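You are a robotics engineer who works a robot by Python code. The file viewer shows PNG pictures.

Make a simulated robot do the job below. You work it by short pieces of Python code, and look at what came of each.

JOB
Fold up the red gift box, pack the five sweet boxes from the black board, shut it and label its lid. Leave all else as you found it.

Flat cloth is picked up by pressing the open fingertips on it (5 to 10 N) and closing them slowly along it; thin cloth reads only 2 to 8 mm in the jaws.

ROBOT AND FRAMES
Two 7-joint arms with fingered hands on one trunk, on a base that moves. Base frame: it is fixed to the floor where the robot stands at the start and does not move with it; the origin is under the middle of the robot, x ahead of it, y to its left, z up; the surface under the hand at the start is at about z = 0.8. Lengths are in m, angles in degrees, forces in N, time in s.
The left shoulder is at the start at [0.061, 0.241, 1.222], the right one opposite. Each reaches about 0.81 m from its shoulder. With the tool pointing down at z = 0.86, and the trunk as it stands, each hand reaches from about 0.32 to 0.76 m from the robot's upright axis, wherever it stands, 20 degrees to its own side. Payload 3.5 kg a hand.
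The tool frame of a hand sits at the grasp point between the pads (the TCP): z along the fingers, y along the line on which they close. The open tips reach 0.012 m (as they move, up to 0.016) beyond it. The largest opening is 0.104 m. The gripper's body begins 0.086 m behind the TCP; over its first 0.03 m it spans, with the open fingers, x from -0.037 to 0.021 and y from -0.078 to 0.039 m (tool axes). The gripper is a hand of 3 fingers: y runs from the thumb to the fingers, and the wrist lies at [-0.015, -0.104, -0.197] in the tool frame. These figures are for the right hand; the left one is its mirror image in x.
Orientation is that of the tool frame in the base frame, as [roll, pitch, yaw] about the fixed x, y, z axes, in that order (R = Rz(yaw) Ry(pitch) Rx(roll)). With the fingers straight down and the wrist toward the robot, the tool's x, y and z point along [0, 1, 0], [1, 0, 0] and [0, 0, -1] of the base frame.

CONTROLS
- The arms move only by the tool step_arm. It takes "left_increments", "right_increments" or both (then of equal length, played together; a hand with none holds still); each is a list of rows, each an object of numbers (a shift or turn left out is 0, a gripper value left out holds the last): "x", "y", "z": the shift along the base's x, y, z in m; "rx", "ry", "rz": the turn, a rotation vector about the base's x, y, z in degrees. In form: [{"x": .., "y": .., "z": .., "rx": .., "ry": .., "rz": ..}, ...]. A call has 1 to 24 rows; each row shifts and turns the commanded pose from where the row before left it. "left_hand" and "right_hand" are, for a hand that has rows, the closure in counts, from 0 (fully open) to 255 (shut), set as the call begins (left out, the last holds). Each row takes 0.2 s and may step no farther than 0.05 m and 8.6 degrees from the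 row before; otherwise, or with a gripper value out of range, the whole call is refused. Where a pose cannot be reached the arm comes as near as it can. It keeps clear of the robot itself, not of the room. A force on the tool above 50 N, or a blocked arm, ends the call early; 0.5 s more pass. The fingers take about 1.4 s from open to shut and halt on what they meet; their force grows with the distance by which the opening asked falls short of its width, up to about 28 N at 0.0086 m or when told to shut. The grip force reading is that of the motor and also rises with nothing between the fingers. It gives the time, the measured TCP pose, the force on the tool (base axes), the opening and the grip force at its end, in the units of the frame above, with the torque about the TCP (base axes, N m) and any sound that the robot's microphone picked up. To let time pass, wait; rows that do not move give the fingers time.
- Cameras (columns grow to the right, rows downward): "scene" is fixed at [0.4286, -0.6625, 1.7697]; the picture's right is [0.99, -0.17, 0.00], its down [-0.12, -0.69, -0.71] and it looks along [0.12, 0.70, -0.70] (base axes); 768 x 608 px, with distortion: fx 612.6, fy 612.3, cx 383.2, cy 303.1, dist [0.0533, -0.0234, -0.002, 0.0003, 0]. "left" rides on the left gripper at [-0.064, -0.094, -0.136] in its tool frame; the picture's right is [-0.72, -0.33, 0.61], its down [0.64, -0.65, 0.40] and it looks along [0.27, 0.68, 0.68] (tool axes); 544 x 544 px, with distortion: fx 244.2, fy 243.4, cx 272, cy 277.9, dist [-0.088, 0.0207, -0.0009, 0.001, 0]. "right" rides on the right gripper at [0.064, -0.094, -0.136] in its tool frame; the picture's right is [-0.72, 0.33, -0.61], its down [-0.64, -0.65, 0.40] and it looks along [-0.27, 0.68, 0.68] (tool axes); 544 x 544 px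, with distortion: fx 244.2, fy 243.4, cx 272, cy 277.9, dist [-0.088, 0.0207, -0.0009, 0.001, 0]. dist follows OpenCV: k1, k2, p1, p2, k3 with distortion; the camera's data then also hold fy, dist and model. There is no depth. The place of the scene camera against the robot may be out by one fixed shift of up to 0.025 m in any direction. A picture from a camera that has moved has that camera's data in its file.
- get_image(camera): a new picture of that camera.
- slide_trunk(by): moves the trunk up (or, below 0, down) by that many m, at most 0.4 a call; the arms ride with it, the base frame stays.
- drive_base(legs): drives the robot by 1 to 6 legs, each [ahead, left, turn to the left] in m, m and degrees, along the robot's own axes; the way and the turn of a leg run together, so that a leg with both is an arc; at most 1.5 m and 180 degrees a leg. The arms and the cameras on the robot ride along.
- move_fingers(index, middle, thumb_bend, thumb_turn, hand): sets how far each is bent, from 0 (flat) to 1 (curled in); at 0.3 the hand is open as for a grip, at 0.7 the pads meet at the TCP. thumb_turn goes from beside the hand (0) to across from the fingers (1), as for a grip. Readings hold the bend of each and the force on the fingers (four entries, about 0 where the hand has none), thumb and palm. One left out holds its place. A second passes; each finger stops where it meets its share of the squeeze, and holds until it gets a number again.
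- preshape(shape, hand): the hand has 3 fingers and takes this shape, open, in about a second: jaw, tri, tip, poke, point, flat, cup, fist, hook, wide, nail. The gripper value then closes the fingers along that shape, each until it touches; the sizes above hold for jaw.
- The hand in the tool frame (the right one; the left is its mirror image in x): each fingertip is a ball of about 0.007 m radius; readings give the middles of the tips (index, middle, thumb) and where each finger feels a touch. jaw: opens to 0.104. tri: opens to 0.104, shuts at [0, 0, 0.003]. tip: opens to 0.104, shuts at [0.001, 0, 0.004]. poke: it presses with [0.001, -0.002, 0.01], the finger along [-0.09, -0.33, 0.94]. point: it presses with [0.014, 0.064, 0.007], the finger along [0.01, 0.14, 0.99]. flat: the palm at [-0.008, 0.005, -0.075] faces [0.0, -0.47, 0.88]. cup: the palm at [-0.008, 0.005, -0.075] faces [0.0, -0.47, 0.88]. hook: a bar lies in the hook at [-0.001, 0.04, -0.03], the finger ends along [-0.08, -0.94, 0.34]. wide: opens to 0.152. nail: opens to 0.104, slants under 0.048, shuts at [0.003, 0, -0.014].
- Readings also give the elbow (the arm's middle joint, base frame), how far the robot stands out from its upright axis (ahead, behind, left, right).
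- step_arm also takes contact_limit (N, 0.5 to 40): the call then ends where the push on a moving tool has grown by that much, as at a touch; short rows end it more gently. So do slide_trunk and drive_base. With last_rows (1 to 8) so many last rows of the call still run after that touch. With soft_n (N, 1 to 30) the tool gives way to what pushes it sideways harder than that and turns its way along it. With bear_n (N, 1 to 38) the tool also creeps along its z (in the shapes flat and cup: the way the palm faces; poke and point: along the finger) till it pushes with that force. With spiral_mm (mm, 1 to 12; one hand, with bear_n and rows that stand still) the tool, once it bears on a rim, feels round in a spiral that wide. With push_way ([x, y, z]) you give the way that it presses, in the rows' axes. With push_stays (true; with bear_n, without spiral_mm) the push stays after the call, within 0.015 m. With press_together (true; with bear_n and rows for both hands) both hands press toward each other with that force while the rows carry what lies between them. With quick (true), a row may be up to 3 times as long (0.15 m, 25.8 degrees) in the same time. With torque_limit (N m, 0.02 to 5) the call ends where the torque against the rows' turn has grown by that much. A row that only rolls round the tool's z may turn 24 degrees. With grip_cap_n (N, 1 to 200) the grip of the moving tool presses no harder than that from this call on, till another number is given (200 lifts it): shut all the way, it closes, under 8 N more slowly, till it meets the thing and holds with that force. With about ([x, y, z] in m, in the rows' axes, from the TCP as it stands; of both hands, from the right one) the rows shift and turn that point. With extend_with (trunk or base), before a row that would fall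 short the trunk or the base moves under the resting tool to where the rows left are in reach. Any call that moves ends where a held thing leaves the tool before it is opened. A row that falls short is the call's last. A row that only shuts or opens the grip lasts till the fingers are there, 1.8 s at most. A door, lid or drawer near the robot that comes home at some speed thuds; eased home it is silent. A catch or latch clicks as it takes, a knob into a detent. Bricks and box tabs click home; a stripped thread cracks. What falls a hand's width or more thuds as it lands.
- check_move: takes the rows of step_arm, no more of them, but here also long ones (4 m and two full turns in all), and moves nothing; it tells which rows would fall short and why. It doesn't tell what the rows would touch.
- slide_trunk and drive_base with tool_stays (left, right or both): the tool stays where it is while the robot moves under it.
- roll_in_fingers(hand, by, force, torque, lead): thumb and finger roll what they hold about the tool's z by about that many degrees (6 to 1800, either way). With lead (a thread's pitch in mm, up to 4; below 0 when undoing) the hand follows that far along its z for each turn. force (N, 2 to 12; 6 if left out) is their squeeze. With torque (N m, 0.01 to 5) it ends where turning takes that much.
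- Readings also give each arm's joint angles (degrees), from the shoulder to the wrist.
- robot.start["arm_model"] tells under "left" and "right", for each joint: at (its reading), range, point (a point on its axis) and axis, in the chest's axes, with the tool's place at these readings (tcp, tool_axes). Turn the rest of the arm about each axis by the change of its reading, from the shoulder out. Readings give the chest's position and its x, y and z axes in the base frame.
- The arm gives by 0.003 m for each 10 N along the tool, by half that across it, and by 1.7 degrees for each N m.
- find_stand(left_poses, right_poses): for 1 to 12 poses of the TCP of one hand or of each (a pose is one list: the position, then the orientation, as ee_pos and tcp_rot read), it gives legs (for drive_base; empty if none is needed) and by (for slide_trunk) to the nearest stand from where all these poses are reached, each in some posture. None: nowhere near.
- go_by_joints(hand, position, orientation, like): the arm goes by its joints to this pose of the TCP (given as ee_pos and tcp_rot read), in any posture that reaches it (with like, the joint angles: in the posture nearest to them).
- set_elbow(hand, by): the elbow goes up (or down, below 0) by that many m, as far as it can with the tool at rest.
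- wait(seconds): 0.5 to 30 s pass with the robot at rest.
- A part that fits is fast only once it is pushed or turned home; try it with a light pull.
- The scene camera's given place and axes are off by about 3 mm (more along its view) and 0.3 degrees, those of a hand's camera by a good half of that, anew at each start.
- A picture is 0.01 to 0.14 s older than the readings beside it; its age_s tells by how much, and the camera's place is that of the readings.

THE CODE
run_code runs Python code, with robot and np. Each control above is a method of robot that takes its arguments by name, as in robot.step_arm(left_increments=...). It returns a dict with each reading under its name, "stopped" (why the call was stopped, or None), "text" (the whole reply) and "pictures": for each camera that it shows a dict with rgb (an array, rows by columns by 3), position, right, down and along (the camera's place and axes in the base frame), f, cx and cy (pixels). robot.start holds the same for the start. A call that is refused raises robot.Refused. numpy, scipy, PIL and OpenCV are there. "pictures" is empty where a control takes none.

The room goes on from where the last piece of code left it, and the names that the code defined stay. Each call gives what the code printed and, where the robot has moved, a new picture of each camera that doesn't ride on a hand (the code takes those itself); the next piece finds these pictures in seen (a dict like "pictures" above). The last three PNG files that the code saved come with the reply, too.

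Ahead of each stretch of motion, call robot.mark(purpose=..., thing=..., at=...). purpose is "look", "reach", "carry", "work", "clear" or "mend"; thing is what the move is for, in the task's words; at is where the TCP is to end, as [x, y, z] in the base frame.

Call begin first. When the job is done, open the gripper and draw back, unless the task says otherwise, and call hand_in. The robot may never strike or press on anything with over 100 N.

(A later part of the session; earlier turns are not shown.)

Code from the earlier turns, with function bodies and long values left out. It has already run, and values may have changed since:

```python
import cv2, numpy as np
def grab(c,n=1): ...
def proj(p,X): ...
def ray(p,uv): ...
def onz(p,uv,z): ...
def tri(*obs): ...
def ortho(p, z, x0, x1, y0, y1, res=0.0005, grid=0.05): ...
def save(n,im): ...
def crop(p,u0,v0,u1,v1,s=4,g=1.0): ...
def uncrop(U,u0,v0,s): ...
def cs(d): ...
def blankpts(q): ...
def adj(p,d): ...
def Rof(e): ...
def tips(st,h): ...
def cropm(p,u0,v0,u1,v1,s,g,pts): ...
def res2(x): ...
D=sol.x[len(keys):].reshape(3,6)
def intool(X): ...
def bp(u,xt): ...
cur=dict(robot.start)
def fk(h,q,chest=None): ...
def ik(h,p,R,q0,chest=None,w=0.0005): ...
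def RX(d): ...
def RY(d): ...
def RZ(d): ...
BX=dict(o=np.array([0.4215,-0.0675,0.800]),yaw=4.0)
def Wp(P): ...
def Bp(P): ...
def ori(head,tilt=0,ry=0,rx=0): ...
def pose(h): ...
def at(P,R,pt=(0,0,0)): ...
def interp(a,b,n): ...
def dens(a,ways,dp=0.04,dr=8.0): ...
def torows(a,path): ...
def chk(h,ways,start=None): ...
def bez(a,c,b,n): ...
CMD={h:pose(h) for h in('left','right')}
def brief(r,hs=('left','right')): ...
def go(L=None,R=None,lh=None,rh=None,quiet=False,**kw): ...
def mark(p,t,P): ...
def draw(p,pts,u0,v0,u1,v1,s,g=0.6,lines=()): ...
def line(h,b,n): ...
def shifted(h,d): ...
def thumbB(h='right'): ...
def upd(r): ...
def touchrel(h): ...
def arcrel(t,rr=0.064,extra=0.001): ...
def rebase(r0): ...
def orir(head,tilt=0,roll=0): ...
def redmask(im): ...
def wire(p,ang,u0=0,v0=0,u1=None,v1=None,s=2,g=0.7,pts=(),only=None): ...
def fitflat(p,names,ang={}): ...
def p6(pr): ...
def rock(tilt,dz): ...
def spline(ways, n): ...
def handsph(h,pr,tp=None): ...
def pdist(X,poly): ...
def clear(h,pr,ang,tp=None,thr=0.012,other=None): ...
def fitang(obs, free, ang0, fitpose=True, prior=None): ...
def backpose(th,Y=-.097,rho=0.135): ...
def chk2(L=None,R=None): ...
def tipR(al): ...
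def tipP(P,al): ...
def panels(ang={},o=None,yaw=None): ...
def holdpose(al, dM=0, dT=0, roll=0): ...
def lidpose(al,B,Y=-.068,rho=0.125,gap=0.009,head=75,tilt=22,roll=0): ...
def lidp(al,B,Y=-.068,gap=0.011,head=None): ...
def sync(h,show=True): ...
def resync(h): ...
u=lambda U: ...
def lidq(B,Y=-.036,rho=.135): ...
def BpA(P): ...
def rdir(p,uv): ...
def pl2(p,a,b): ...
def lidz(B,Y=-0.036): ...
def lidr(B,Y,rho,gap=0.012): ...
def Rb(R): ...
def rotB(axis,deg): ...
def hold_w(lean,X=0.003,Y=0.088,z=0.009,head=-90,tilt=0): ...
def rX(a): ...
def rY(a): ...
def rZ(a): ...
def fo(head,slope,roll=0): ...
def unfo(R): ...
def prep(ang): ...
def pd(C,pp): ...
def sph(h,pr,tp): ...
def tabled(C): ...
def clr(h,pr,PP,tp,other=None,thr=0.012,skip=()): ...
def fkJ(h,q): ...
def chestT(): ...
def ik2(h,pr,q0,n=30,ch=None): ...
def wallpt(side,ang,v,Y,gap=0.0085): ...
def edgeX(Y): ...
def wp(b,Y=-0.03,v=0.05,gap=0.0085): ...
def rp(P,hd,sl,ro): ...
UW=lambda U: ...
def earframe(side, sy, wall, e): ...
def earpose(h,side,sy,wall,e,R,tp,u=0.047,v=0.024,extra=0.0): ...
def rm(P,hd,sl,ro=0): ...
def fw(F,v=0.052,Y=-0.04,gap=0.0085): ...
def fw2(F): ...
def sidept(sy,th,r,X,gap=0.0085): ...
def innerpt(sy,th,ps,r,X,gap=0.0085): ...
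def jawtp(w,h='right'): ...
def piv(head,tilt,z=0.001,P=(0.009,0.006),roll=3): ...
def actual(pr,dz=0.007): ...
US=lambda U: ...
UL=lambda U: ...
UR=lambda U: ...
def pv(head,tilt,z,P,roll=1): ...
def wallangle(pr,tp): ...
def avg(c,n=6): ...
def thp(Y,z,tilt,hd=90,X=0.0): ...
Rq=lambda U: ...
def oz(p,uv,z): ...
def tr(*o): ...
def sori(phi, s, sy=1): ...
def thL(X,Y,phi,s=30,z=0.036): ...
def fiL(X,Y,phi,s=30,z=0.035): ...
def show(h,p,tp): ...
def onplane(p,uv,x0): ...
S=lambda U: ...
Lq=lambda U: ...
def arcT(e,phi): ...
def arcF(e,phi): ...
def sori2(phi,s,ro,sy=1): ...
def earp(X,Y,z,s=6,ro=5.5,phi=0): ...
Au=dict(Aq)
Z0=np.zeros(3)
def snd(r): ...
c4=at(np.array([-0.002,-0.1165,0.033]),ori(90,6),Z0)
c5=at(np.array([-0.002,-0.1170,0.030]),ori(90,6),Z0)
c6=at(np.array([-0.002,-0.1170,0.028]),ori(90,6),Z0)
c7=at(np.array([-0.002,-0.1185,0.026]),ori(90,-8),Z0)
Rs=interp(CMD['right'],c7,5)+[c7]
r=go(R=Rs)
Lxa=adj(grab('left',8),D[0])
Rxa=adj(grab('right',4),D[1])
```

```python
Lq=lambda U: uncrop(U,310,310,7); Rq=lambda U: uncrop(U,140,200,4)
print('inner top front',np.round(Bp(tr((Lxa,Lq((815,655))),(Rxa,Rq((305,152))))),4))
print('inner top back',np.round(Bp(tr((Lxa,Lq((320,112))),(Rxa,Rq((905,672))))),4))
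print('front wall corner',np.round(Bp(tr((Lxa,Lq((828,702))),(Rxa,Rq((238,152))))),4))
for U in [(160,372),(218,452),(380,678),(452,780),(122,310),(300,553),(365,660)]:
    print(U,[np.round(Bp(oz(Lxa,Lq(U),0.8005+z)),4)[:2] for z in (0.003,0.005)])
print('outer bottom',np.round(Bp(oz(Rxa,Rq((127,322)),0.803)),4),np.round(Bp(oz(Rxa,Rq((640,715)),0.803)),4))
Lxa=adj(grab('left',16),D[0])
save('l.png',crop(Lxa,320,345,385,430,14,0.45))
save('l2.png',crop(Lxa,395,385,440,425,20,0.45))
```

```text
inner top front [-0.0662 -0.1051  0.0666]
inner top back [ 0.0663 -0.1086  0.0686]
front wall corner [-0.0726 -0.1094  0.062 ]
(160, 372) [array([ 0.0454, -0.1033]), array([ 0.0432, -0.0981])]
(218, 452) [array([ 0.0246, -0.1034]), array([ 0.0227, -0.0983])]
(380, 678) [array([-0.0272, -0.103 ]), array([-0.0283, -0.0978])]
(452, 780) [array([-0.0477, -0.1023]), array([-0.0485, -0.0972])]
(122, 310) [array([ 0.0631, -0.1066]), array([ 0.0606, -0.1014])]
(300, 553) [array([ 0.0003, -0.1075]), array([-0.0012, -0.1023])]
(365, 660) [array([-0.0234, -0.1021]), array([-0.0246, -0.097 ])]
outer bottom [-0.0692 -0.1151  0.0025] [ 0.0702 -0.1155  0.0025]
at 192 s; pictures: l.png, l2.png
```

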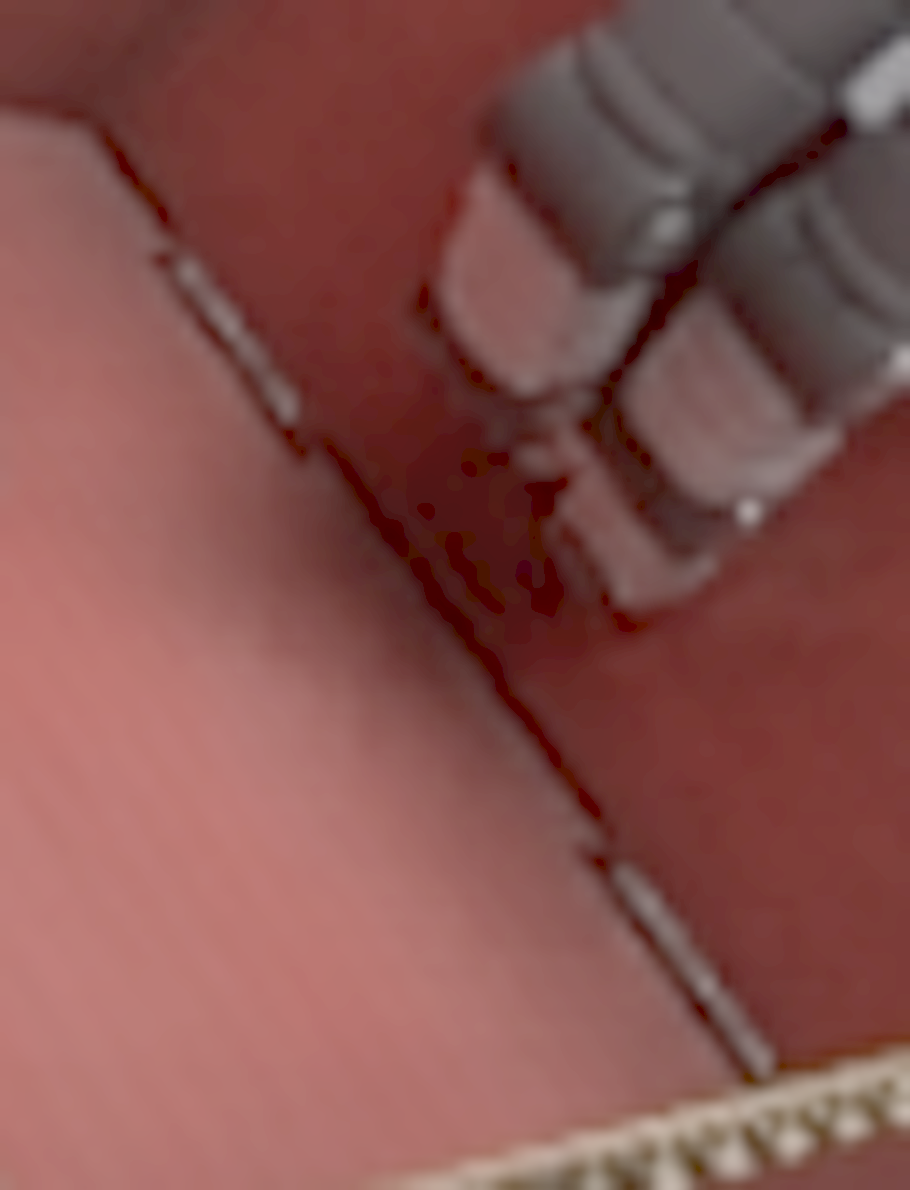

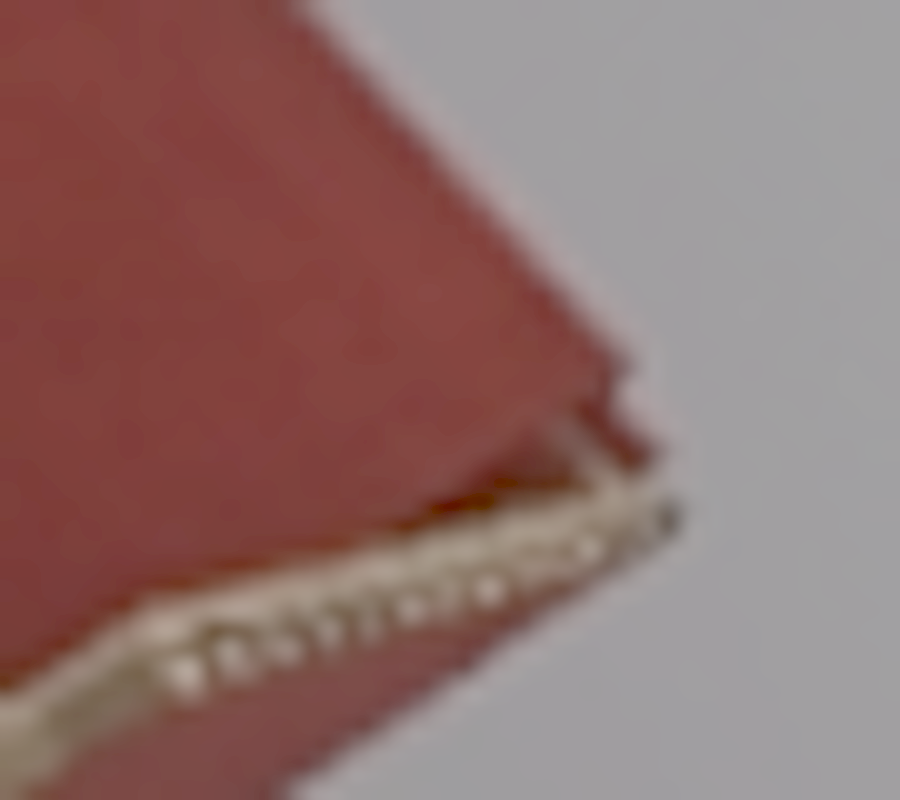

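```python
c8=at(np.array([-0.002,-0.1185,0.0155]),ori(90,-8),Z0)
r=go(R=interp(CMD['right'],c8,4)+[c8])
print(snd(r)); print(r.get('right_touch'))
Lxa=adj(grab('left',8),D[0])
save('l.png',crop(Lxa,310,310,450,440,7,0.5))
```

```text
right joints allow a turn about the tool's z of: [20.0, -270.0]
R B [-0.0011 -0.1152  0.0273] rot [-172.5, 0.7, -176.1] F [-2.7, 1.1, 29.1] w 0.0127 gf 28.0 ff [20.0, 7.8, 0.0, 0.1, 26.8, 0.0] q [  34   62  -53  117 -104   58  140]
   tipsB [[-0.0066, -0.1076, 0.0237], [0.0095, -0.1073, 0.0265], [-0.002, -0.1253, 0.0273]] bend [0.71, 0.71, 0.65, 1.0] cmd-meas [-0.0007 -0.0033 -0.0118]
[]
[[0.0048, 0.0034, 0.0017], [-0.0098, 0.0035, 0.0003], [0.0013, -0.0057, -0.0005]]
at 193 s; pictures: scene, l.png
```

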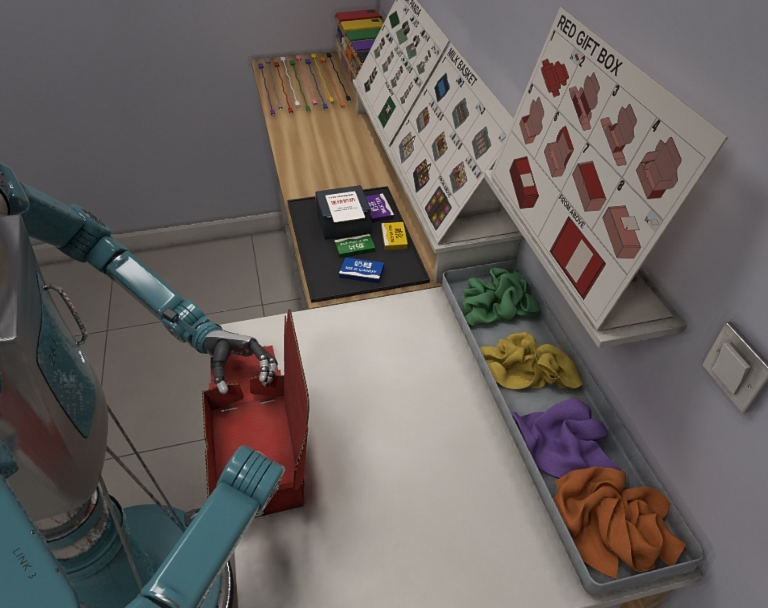

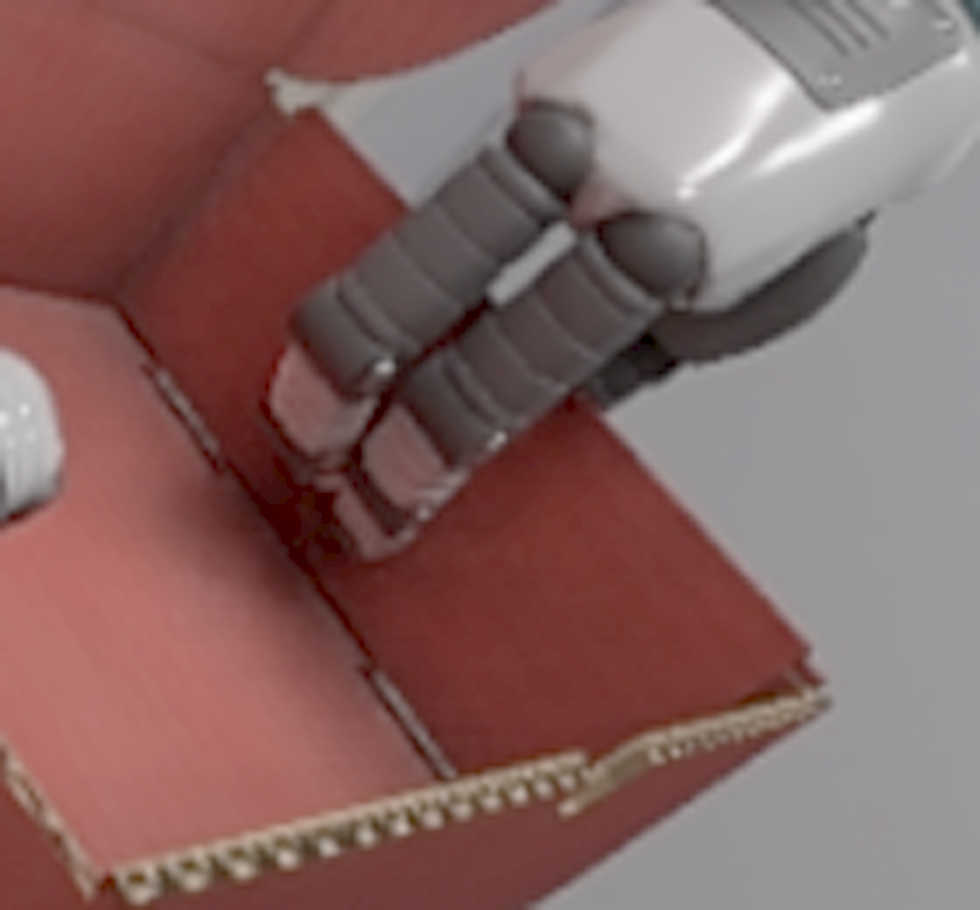

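```python
c9=at(np.array([-0.0015,-0.1160,0.0265]),ori(90,-5),Z0)
r=go(R=interp(CMD['right'],c9,2),quiet=True); print(snd(r))
r=go(R=[c9,c9,c9],rh=212)
print(snd(r)); print(r.get('right_touch'))
Lxa=adj(grab('left',8),D[0])
save('l.png',crop(Lxa,310,310,450,440,7,0.5))
```

```text
[]
right joints allow a turn about the tool's z of: [20.0, -270.0]
R B [-0.001  -0.1139  0.0298] rot [-175.0, 0.3, -175.9] F [0.7, 0.7, 1.1] w 0.018 gf 0.1 ff [1.3, 0.3, 0.0, 0.0, 0.1, 0.0] q [  33   63  -52  117 -100   57  137]
   tipsB [[-0.0065, -0.1, 0.0242], [0.0103, -0.0994, 0.0251], [-0.0009, -0.1286, 0.0294]] bend [0.65, 0.64, 0.63, 1.0] cmd-meas [-0.0003 -0.0021 -0.0033]
[]
[[0.0055, 0.0092, 0.0057], None, None]
at 196 s; pictures: scene, l.png
```

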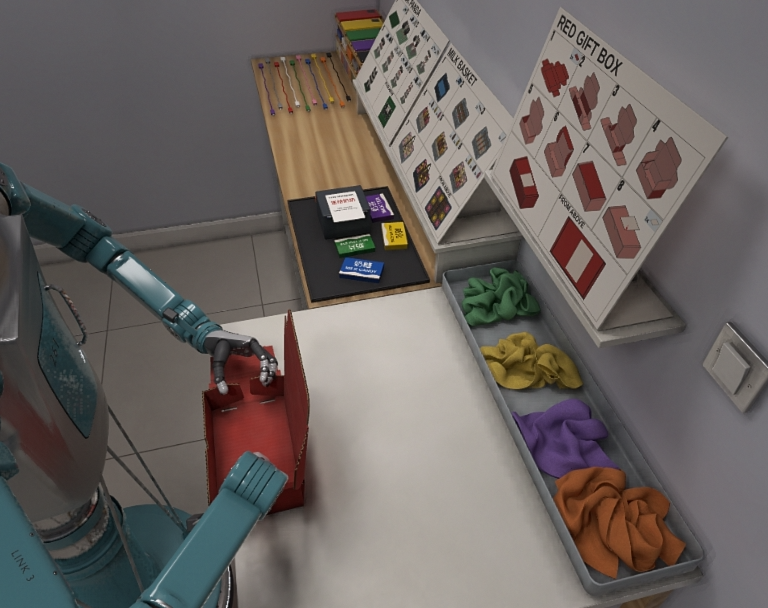

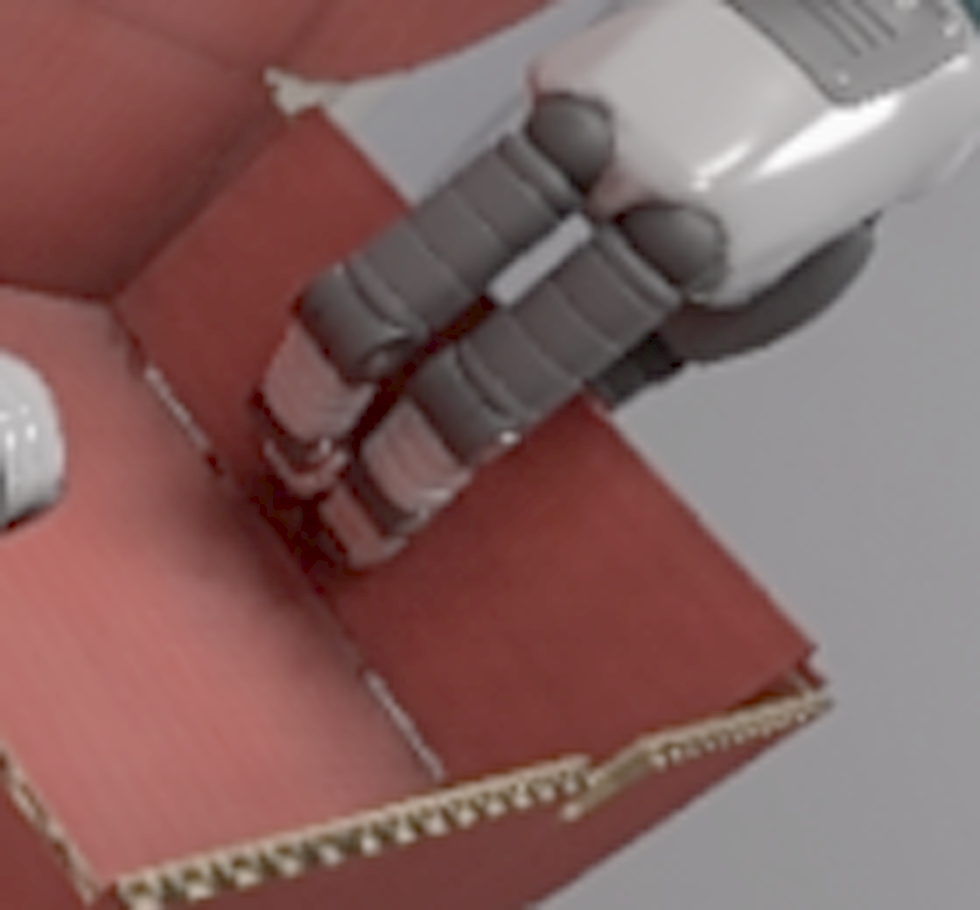

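```python
c10=at(np.array([-0.0015,-0.1165,0.0135]),ori(90,0),Z0)
r=go(R=interp(CMD['right'],c10,3)); print(snd(r))
r=go(R=[c10]*8,rh=255,grip_cap_n=5)
print(snd(r)); print(r.get('right_touch'))
r=robot.wait(seconds=0.6); upd(r); cur['stopped']=r.get('stopped'); brief(cur,['right']); print(snd(r))
Lxa=adj(grab('left',8),D[0])
save('l.png',crop(Lxa,310,310,450,440,7,0.5))
```

```text
right joints allow a turn about the tool's z of: [30.0, -250.0]
R B [-0.0004 -0.1165  0.0142] rot [179.8, 0.3, -175.9] F [-0.7, 1.2, 2.4] w 0.0189 gf 0.0 ff [2.5, 1.1, 0.0, 0.1, 0.0, 0.0] q [ 29  64 -51 113 -94  50 127]
   tipsB [[-0.0065, -0.0985, 0.0103], [0.0108, -0.1001, 0.0094], [-0.0001, -0.1341, 0.0109]] bend [0.63, 0.63, 0.63, 1.0] cmd-meas [-0.0011 -0.0001 -0.0007]
[]
right joints allow a turn about the tool's z of: [30.0, -250.0]
R B [-0.0005 -0.1167  0.0145] rot [179.9, 0.3, -176.2] F [-0.2, -1.0, 2.8] w 0.0133 gf 5.5 ff [5.5, 0.5, 0.0, 0.0, 3.7, 0.0] q [ 29  64 -51 113 -94  50 127]
   tipsB [[-0.007, -0.1017, 0.0106], [0.0104, -0.1009, 0.0113], [-0.0004, -0.1271, 0.0126]] bend [0.64, 0.64, 0.66, 1.0] cmd-meas [-0.001   0.0001 -0.001 ]
[]
[[0.0092, 0.0142, 0.0104], [-0.011, 0.009, 0.0033], [0.0, -0.0026, 0.0025]]
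R B [-0.0005 -0.1167  0.0145] rot [179.9, 0.3, -176.2] F [-0.2, -0.2, 3.0] w 0.0133 gf 5.2 ff [5.6, 0.5, 0.0, 0.0, 3.7, 0.0] q [ 29  64 -51 113 -94  50 127]
   tipsB [[-0.007, -0.1017, 0.0106], [0.0104, -0.1009, 0.0113], [-0.0003, -0.1256, 0.0119]] bend [0.64, 0.64, 0.66, 1.0] cmd-meas [-0.001   0.0001 -0.001 ]
[]
at 200 s; pictures: scene, l.png
```

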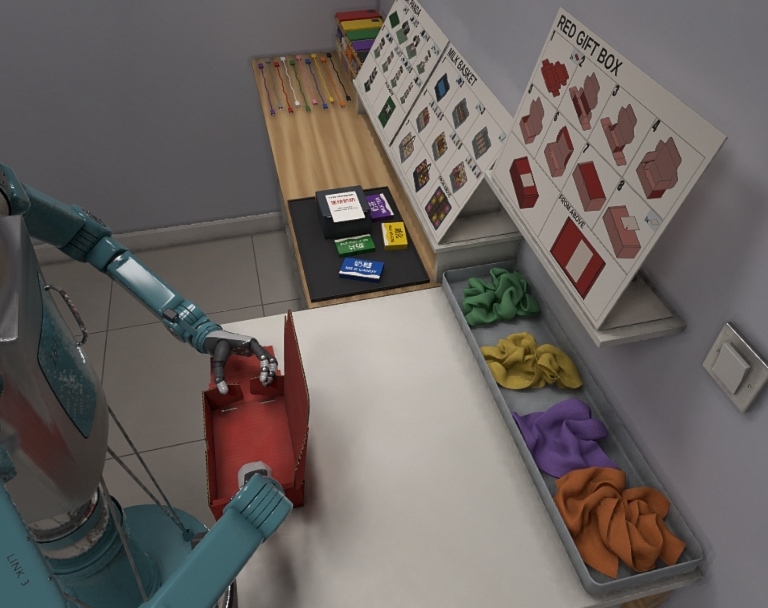

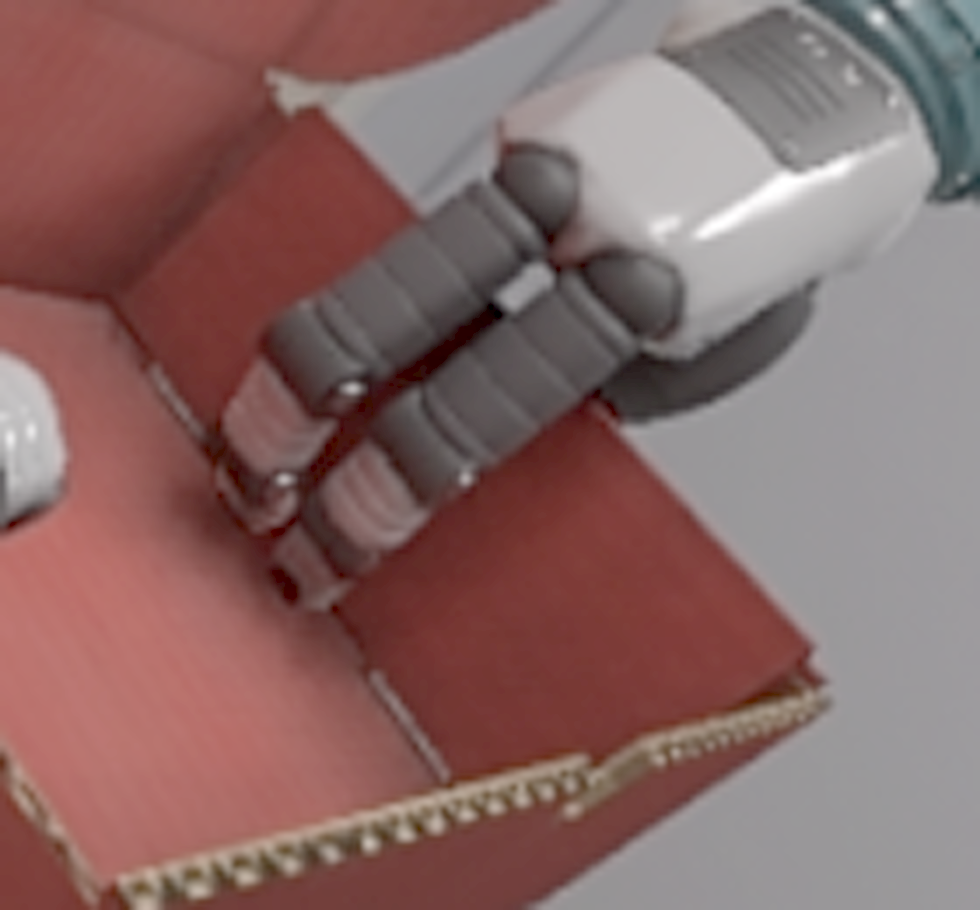

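```python
c11=at(np.array([-0.0015,-0.1160,0.0168]),ori(90,0),Z0)
r=go(R=[c11]*5,rh=255,grip_cap_n=12)
print(snd(r)); print(r.get('right_touch'))
Lxa=adj(grab('left',8),D[0])
save('l.png',crop(Lxa,310,310,450,440,7,0.5))
```

```text
right joints allow a turn about the tool's z of: [30.0, -260.0]
R B [-0.0008 -0.1177  0.0155] rot [-180.0, 0.3, -176.2] F [0.0, -2.2, -0.7] w 0.0123 gf 12.3 ff [6.0, 0.8, 0.1, 0.0, 8.7, 0.0] q [ 29  64 -51 113 -94  51 128]
   tipsB [[-0.0064, -0.1057, 0.0131], [0.0106, -0.1049, 0.0115], [-0.001, -0.1257, 0.0138]] bend [0.68, 0.66, 0.67, 1.0] cmd-meas [-0.0008  0.0016  0.0013]
[]
[[0.0068, 0.0087, 0.0061], [-0.0103, 0.0073, 0.0029], [-0.0007, -0.0023, 0.0015]]
at 202 s; pictures: scene, l.png
```

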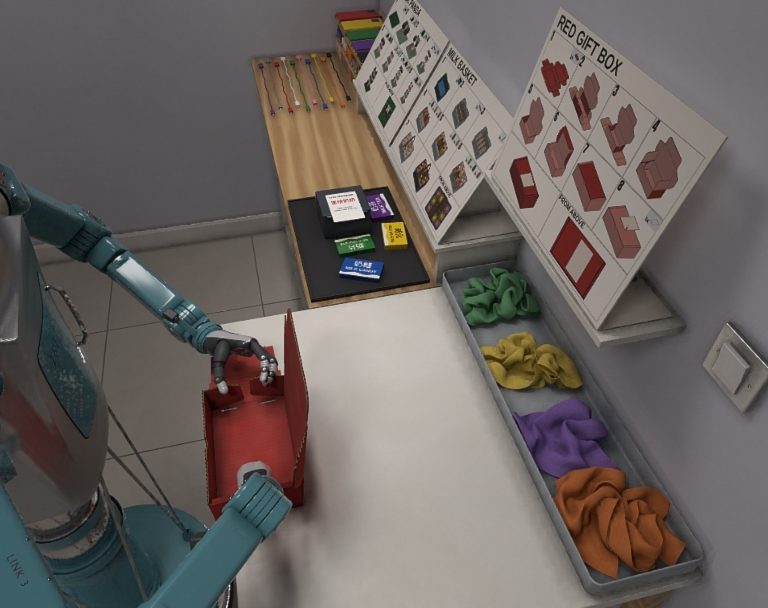

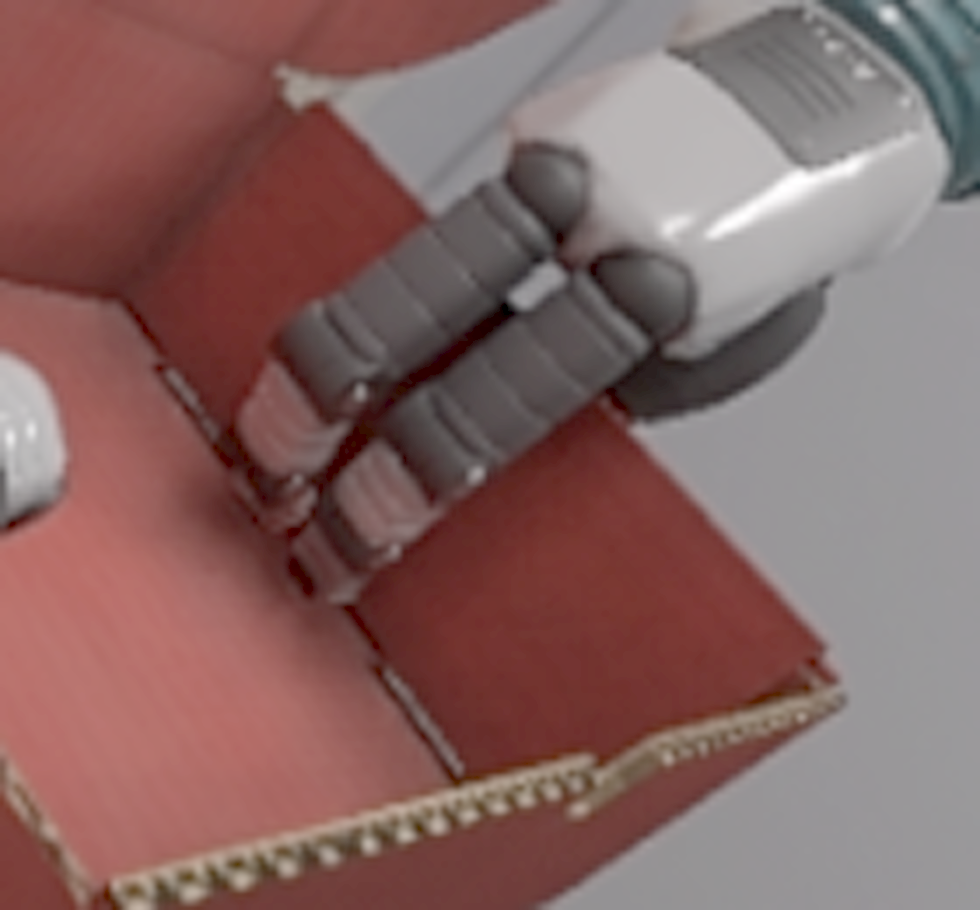

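```python
def onY(p,uv,Y):
    o=Bp(p['position']); d=RZ(-BX['yaw'])@np.array(rdir(p,uv)).reshape(-1)[:3]; return o+d*(Y-o[1])/d[1]
for nm,U,Y in [('midMCP',(552,185),-0.085),('idxMCP',(655,295),-0.085),('body back',(510,135),-0.105),('body back2',(680,25),-0.13),('body front',(690,360),-0.092),('body front2',(900,245),-0.125),('midPIP back',(275,335),-0.078),('idxPIP front',(478,480),-0.078),('thenar',(660,420),-0.14)]:
    print(nm,np.round(onY(Lxa,Lq(U),Y),3))
tpl=jawtp(0.080,'left'); midp=(tpl[1]+tpl[2])/2
def earp(X,Y,z,s=6,ro=6.5,phi=0): return at(np.array([X,Y,z]),sori2(phi,s,ro),midp)
l0=CMD['left']
u1=(l0[0]+np.array([0,0,0.028]),l0[1])
for Yt in (-0.112,-0.118,-0.124):
    g1=earp(-0.001,Yt,0.087,0); g2=earp(-0.001,Yt,0.070,0)
    print(Yt,chk2(L=[u1,g1,g2]))
```

```text
midMCP [ 0.011 -0.085  0.093]
idxMCP [-0.014 -0.085  0.092]
body back [ 0.031 -0.105  0.092]
body back2 [ 0.032 -0.13   0.128]
body front [-0.024 -0.092  0.088]
body front2 [-0.025 -0.125  0.125]
midPIP back [ 0.024 -0.078  0.037]
idxPIP front [-0.019 -0.078  0.049]
thenar [-0.017 -0.14   0.069]
-0.112 every row is in reach
left fingertips at the last pose, as now bent (base frame): [[0.35, -0.147, 0.887], [0.353, -0.147, 0.872], [0.277, -0.151, 0.874]]
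-0.118 every row is in reach
left fingertips at the last pose, as now bent (base frame): [[0.35, -0.153, 0.887], [0.353, -0.153, 0.872], [0.277, -0.157, 0.874]]
-0.124 every row is in reach
left fingertips at the last pose, as now bent (base frame): [[0.351, -0.159, 0.887], [0.353, -0.159, 0.872], [0.278, -0.163, 0.874]]
at 202 s; pictures: scene
```

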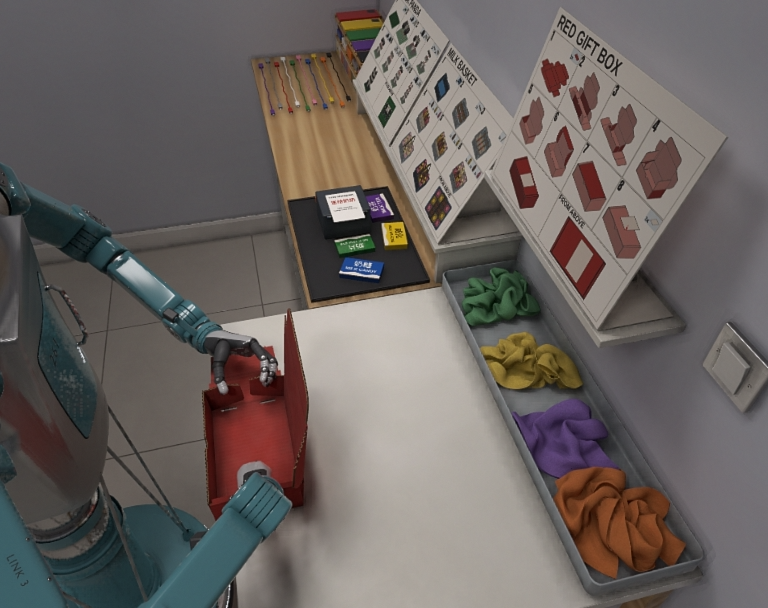

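```python
g1=earp(0.000,-0.085,0.092,21); g2=earp(0.000,-0.1125,0.086,21); g3=earp(0.000,-0.1125,0.070,21)
Au.update(iR=178,oR=90,F=88,B=88)
PP=prep(Au); othR=sph('right',pose('right'),np.array(cur['right_fingertips']))
u1=(l0[0]+np.array([0,0,0.024]),l0[1])
Lb=dens(u1,[earp(-0.002,0.03,0.095,19),g1,g2],0.035,6)
for p in Lb+[g3]: print(show('left',p,tpl),clr('left',p,PP,tpl,other=othR,thr=0.010))
print(chk2(L=[u1]+Lb+[g3]))
```

```text
[[0.045, 0.076, 0.105], [0.047, 0.079, 0.088], [-0.048, 0.08, 0.088]] {'midP-dL': 8, 'mid-dL': 8}
[[0.044, 0.05, 0.108], [0.046, 0.054, 0.091], [-0.049, 0.055, 0.092]] {'midP-lid': 8, 'mid-lid': 8}
[[0.044, 0.024, 0.111], [0.046, 0.03, 0.095], [-0.05, 0.03, 0.095]] {}
[[0.044, -0.005, 0.11], [0.046, 0.001, 0.094], [-0.049, 0.002, 0.095]] {'midP-lid': 10, 'mid-lid': 10}
[[0.045, -0.034, 0.109], [0.047, -0.028, 0.093], [-0.049, -0.027, 0.094]] {'midP-lid': 9, 'mid-lid': 9}
[[0.045, -0.063, 0.108], [0.047, -0.057, 0.092], [-0.048, -0.056, 0.093]] {'midP-lid': 8, 'mid-lid': 8}
[[0.046, -0.091, 0.107], [0.048, -0.085, 0.092], [-0.048, -0.085, 0.092]] {'midP-lid': 8, 'mid-lid': 8, 'idx-HAND': 4}
[[0.046, -0.119, 0.101], [0.048, -0.113, 0.086], [-0.048, -0.112, 0.086]] {'midP-lid': 7, 'mid-lid': 7, 'mid-oR': 9, 'thb-oR': 9, 'mid-sR': 9, 'thb-sR': 9, 'mid-iR': 10, 'thb-iR': 9, 'idxP-HAND': 10, 'idx-HAND': 2}
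[[0.046, -0.119, 0.085], [0.048, -0.113, 0.07], [-0.048, -0.112, 0.07]] {'mid-BeR': 1, 'flange-F': 3, 'thb-FeR': 0, 'midP-lid': 5, 'mid-lid': 5, 'idx-oR': 9, 'mid-oR': -5, 'thb-oR': -5, 'idx-sR': 9, 'mid-sR': -7, 'thb-sR': -7, 'mid-iR': -4, 'thb-iR': -5, 'idxP-HAND': 9, 'idx-HAND': 5}
every row is in reach
left fingertips at the last pose, as now bent (base frame): [[0.351, -0.153, 0.886], [0.354, -0.147, 0.872], [0.278, -0.153, 0.874]]
at 202 s; pictures: scene
```

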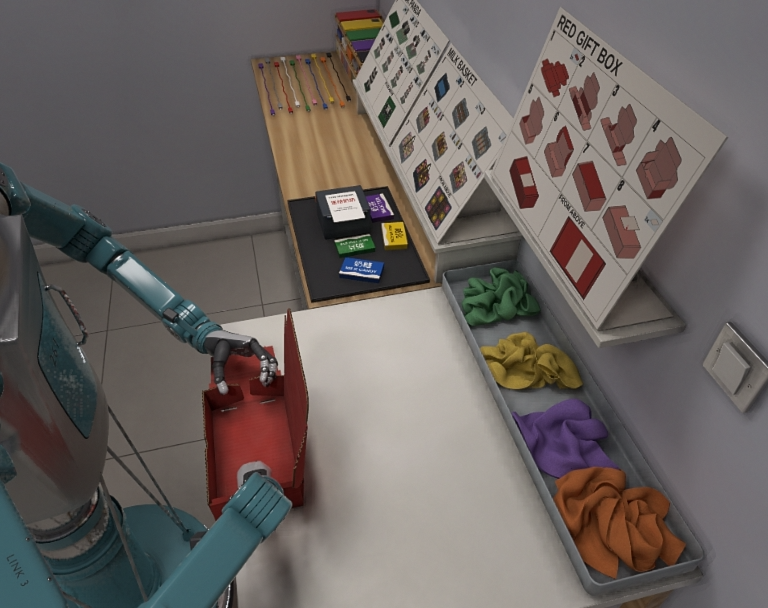

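```python
g1=earp(0.001,-0.085,0.092,24); g2=earp(0.001,-0.1115,0.085,25)
c12=at(np.array([-0.0015,-0.1168,0.0145]),ori(90,0),Z0)
mark('reach','red gift box: top of the right wall',Bp(g2[0]))
r=go(R=[c12],grip_cap_n=15,quiet=True); print(snd(r),r.get('stopped'))
r=go(L=interp(l0,u1,2),lh=143,quiet=True); print(r.get('stopped'))
Lb=dens(CMD['left'],[earp(-0.003,0.03,0.096,21),g1,g2],0.035,6)
r=go(L=Lb,lh=121); print(snd(r)); brief(cur,['right'])
Lxa=adj(grab('left',6),D[0]); Rxa=adj(grab('right',6),D[1])
save('l.png',wire(Lxa,Au,150,150,480,480,3,0.6))
save('r.png',wire(Rxa,Au,120,100,460,440,3,0.6))
```

```text
[] None
None
left joints allow a turn about the tool's z of: [310.0, -20.0]
L B [-0.0015 -0.1105  0.0919] rot [165.8, 64.4, 78.3] F [-0.6, -0.8, 0.4] w 0.0822 gf 0.0 ff [0.1, 0.1, 0.0, 0.1, 0.1, 0.0] q [ 21   2 -63  95   3 -26  80]
   tipsB [[0.0442, -0.1195, 0.1008], [0.0467, -0.1122, 0.0855], [-0.0493, -0.1104, 0.0851]] bend [0.39, 0.39, 0.38, 0.99] cmd-meas [ 0.0023  0.     -0.0004]
[]
left joints allow a turn about the tool's z of: [310.0, -20.0]
R B [-0.001  -0.1161  0.0152] rot [179.9, 0.2, -176.1] F [-0.8, 1.2, -0.7] w 0.0089 gf 15.0 ff [9.2, 3.4, 0.0, 0.0, 11.5, 0.0] q [ 29  64 -51 113 -94  50 128]
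   tipsB [[-0.0063, -0.104, 0.0124], [0.0094, -0.103, 0.0119], [-0.0013, -0.123, 0.0136]] bend [0.67, 0.66, 0.69, 1.0] cmd-meas [-0.0005 -0.0007 -0.0007]
at 205 s; pictures: scene, l.png, r.png
```

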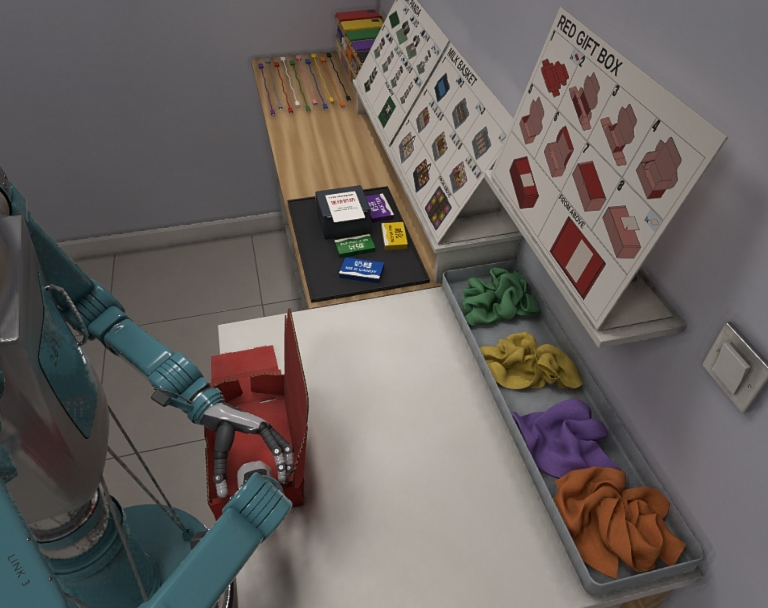

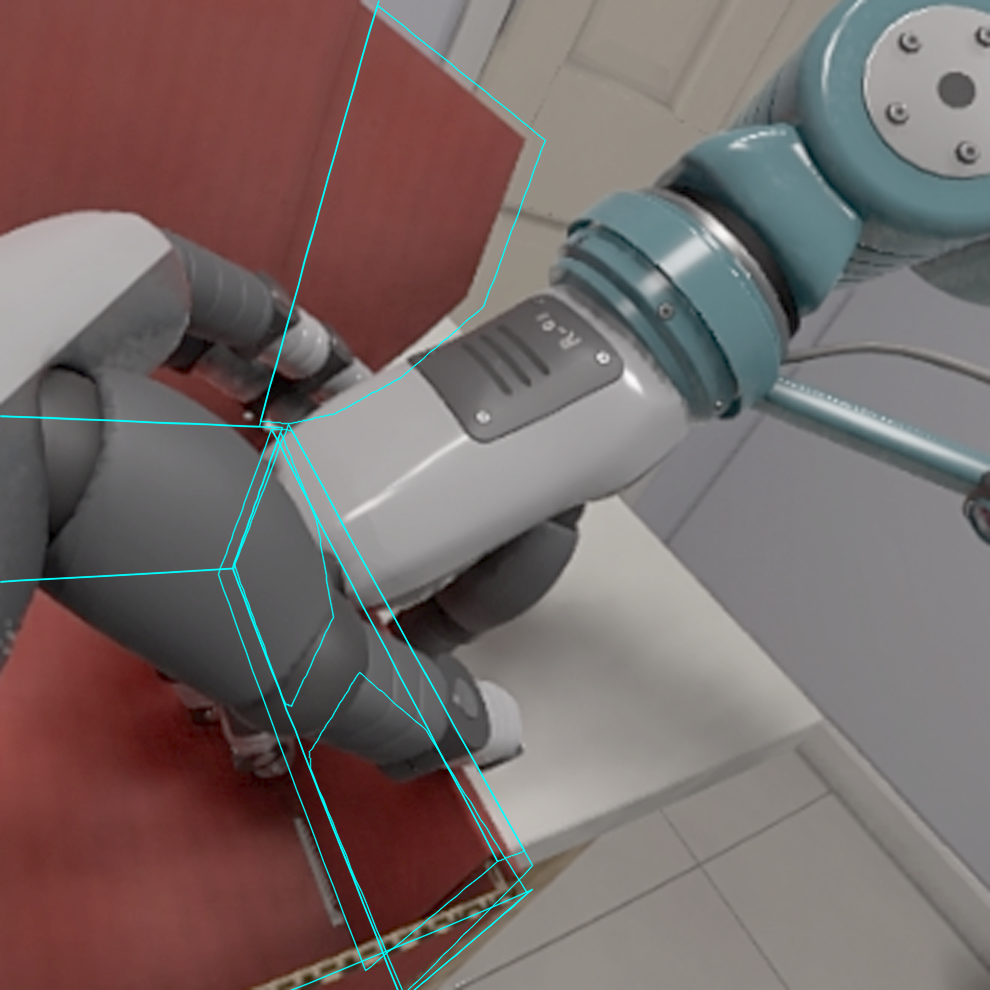

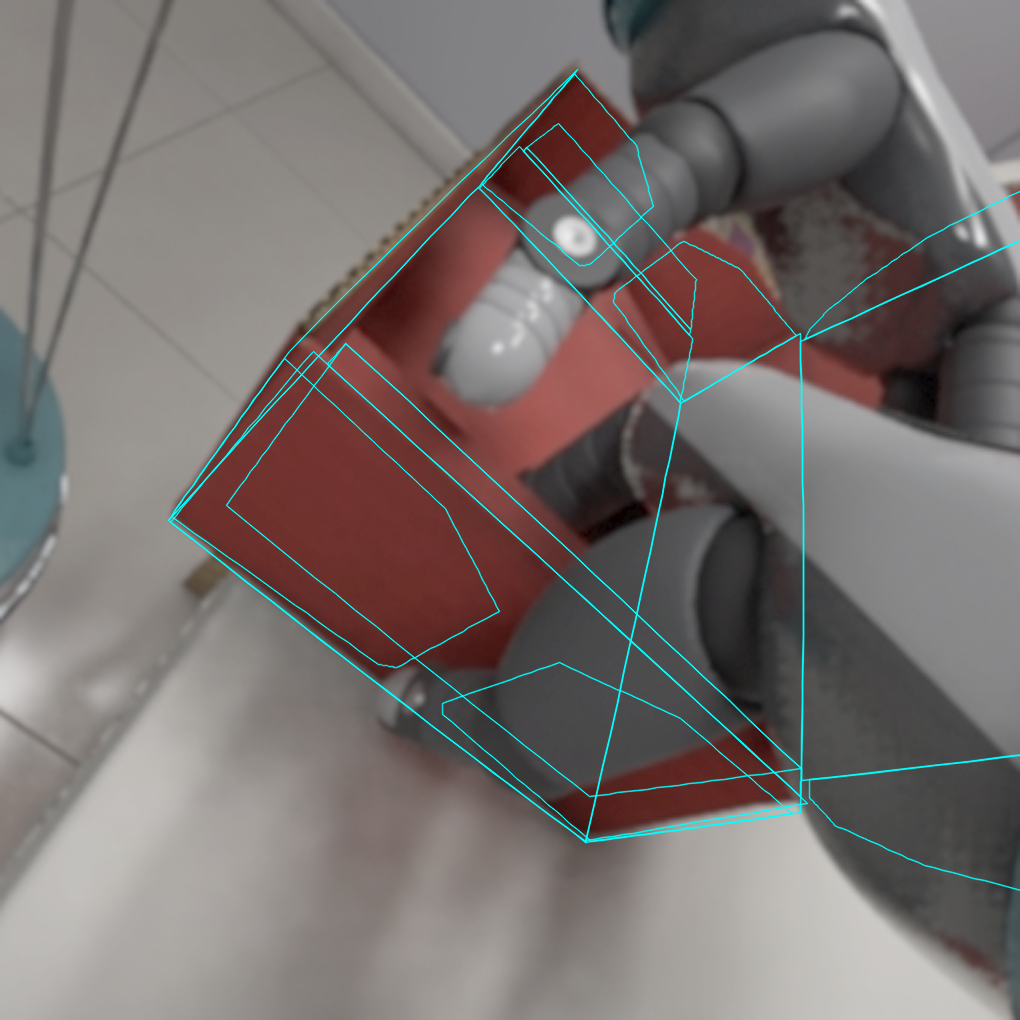

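```python
Lq=lambda U: uncrop(U,150,150,3); Rq=lambda U: uncrop(U,120,100,3)
th=pose('left')[0]+pose('left')[1]@np.array(cur['left_fingertips'][2])
print('thumb reading',np.round(Bp(th),4),'in R',(np.array(proj(Rxa,th)).reshape(-1)[:2]-[120,100])*3,'in L',(np.array(proj(Lxa,th)).reshape(-1)[:2]-[150,150])*3)
print('thumb tri',np.round(Bp(tr((Lxa,Lq((492,722))),(Rxa,Rq((490,362))))),4))
print('spine inner',np.round(Bp(tr((Lxa,Lq((503,858))),(Rxa,Rq((352,330))))),4))
print('spine outer',np.round(Bp(tr((Lxa,Lq((522,858))),(Rxa,Rq((330,350))))),4))
save('l.png',crop(Lxa,230,360,340,480,9,0.5)); save('r.png',crop(Rxa,200,170,320,270,9,0.5))
```

```text
thumb reading [-0.0493 -0.1104  0.0851] in R [476.67096935 365.86800978] in L [492.15413368 728.22937819]
thumb tri [-0.0485 -0.1096  0.0868]
spine inner [-0.0676 -0.1083  0.0714]
spine outer [-0.0682 -0.1138  0.0696]
at 205 s; pictures: l.png, r.png
```

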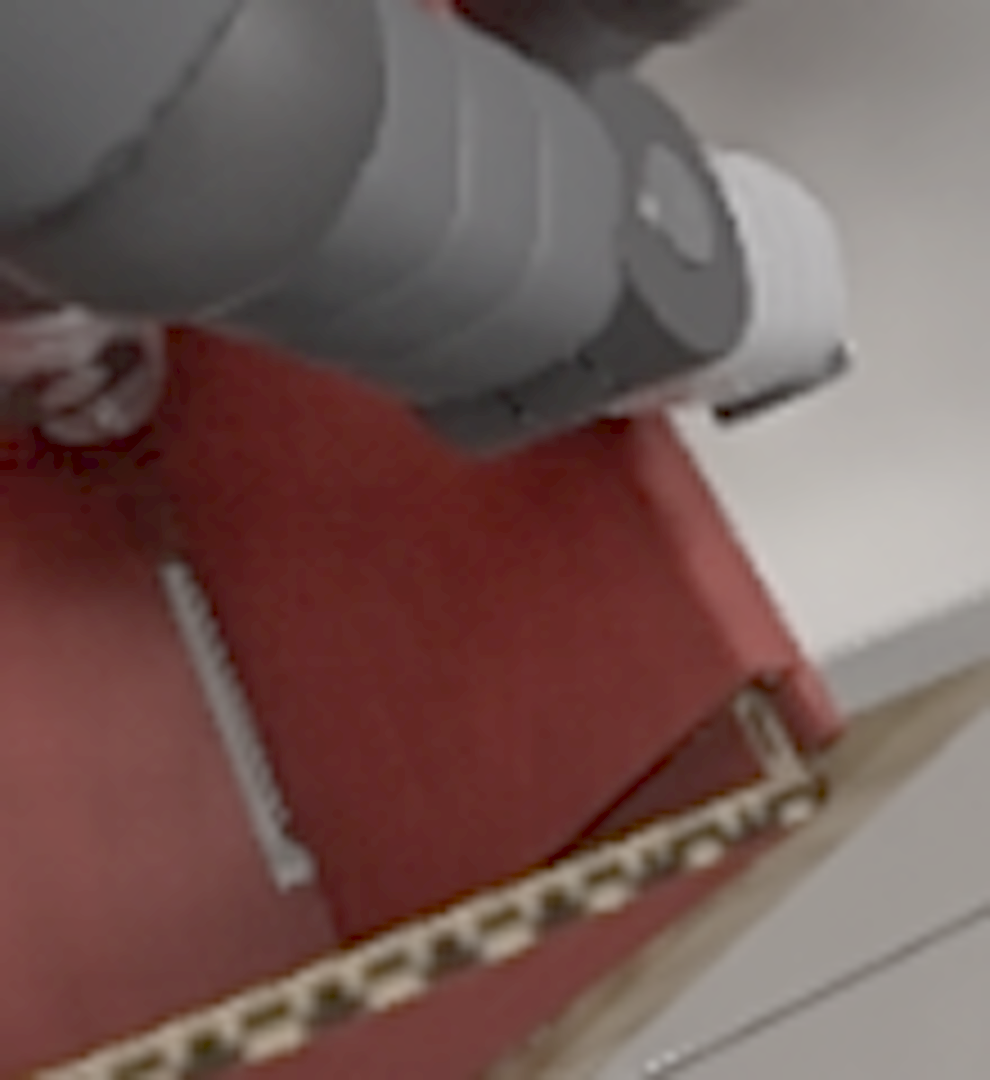

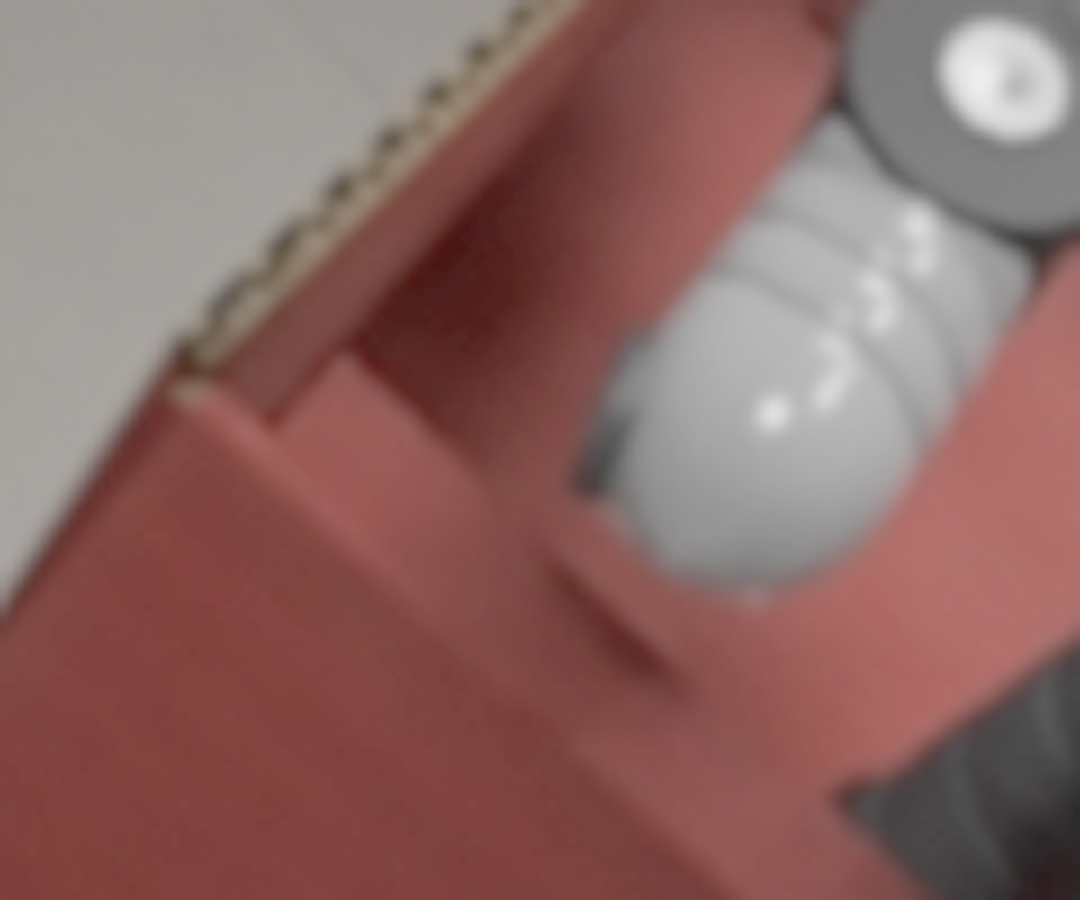

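```python
g3=earp(0.001,-0.1105,0.060,25)
mark('work','red gift box: tabs of the right wall',Bp(g3[0]))
r=go(L=interp(CMD['left'],g3,6)+[g3]); print(snd(r), r.get('left_touch')); brief(cur,['right'])
Lxa=adj(grab('left',6),D[0]); Rxa=adj(grab('right',6),D[1])
save('l.png',crop(Lxa,220,340,360,500,7,0.5)); save('r.png',crop(Rxa,190,170,320,290,8,0.5))
```

```text
left joints allow a turn about the tool's z of: [120.0, -20.0]
L B [-0.0002 -0.1095  0.0782] rot [163.5, 65.1, 76.1] F [-0.6, -0.3, 15.8] w 0.079 gf 0.6 ff [0.0, 8.6, 0.0, 0.0, 5.9, 0.0] q [ 20   2 -63  91   3 -21  80]
   tipsB [[0.0435, -0.118, 0.0873], [0.0473, -0.1125, 0.0756], [-0.0442, -0.1136, 0.0772]] bend [0.4, 0.39, 0.4, 0.96] cmd-meas [ 0.001  -0.0001 -0.0117]
[] [None, [0.0124, 0.0467, 0.0045], [-0.0006, -0.047, 0.0042]]
left joints allow a turn about the tool's z of: [120.0, -20.0]
R B [-0.0006 -0.1159  0.014 ] rot [180.0, 0.3, -176.3] F [1.0, -0.5, -1.4] w 0.0089 gf 15.9 ff [9.5, 3.0, 0.0, 0.1, 11.8, 0.1] q [ 29  64 -51 113 -94  50 128]
   tipsB [[-0.006, -0.1037, 0.0112], [0.0097, -0.1027, 0.0107], [-0.001, -0.1228, 0.0124]] bend [0.67, 0.66, 0.69, 1.0] cmd-meas [-0.0008 -0.001   0.0005]
at 207 s; pictures: scene, l.png, r.png
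```

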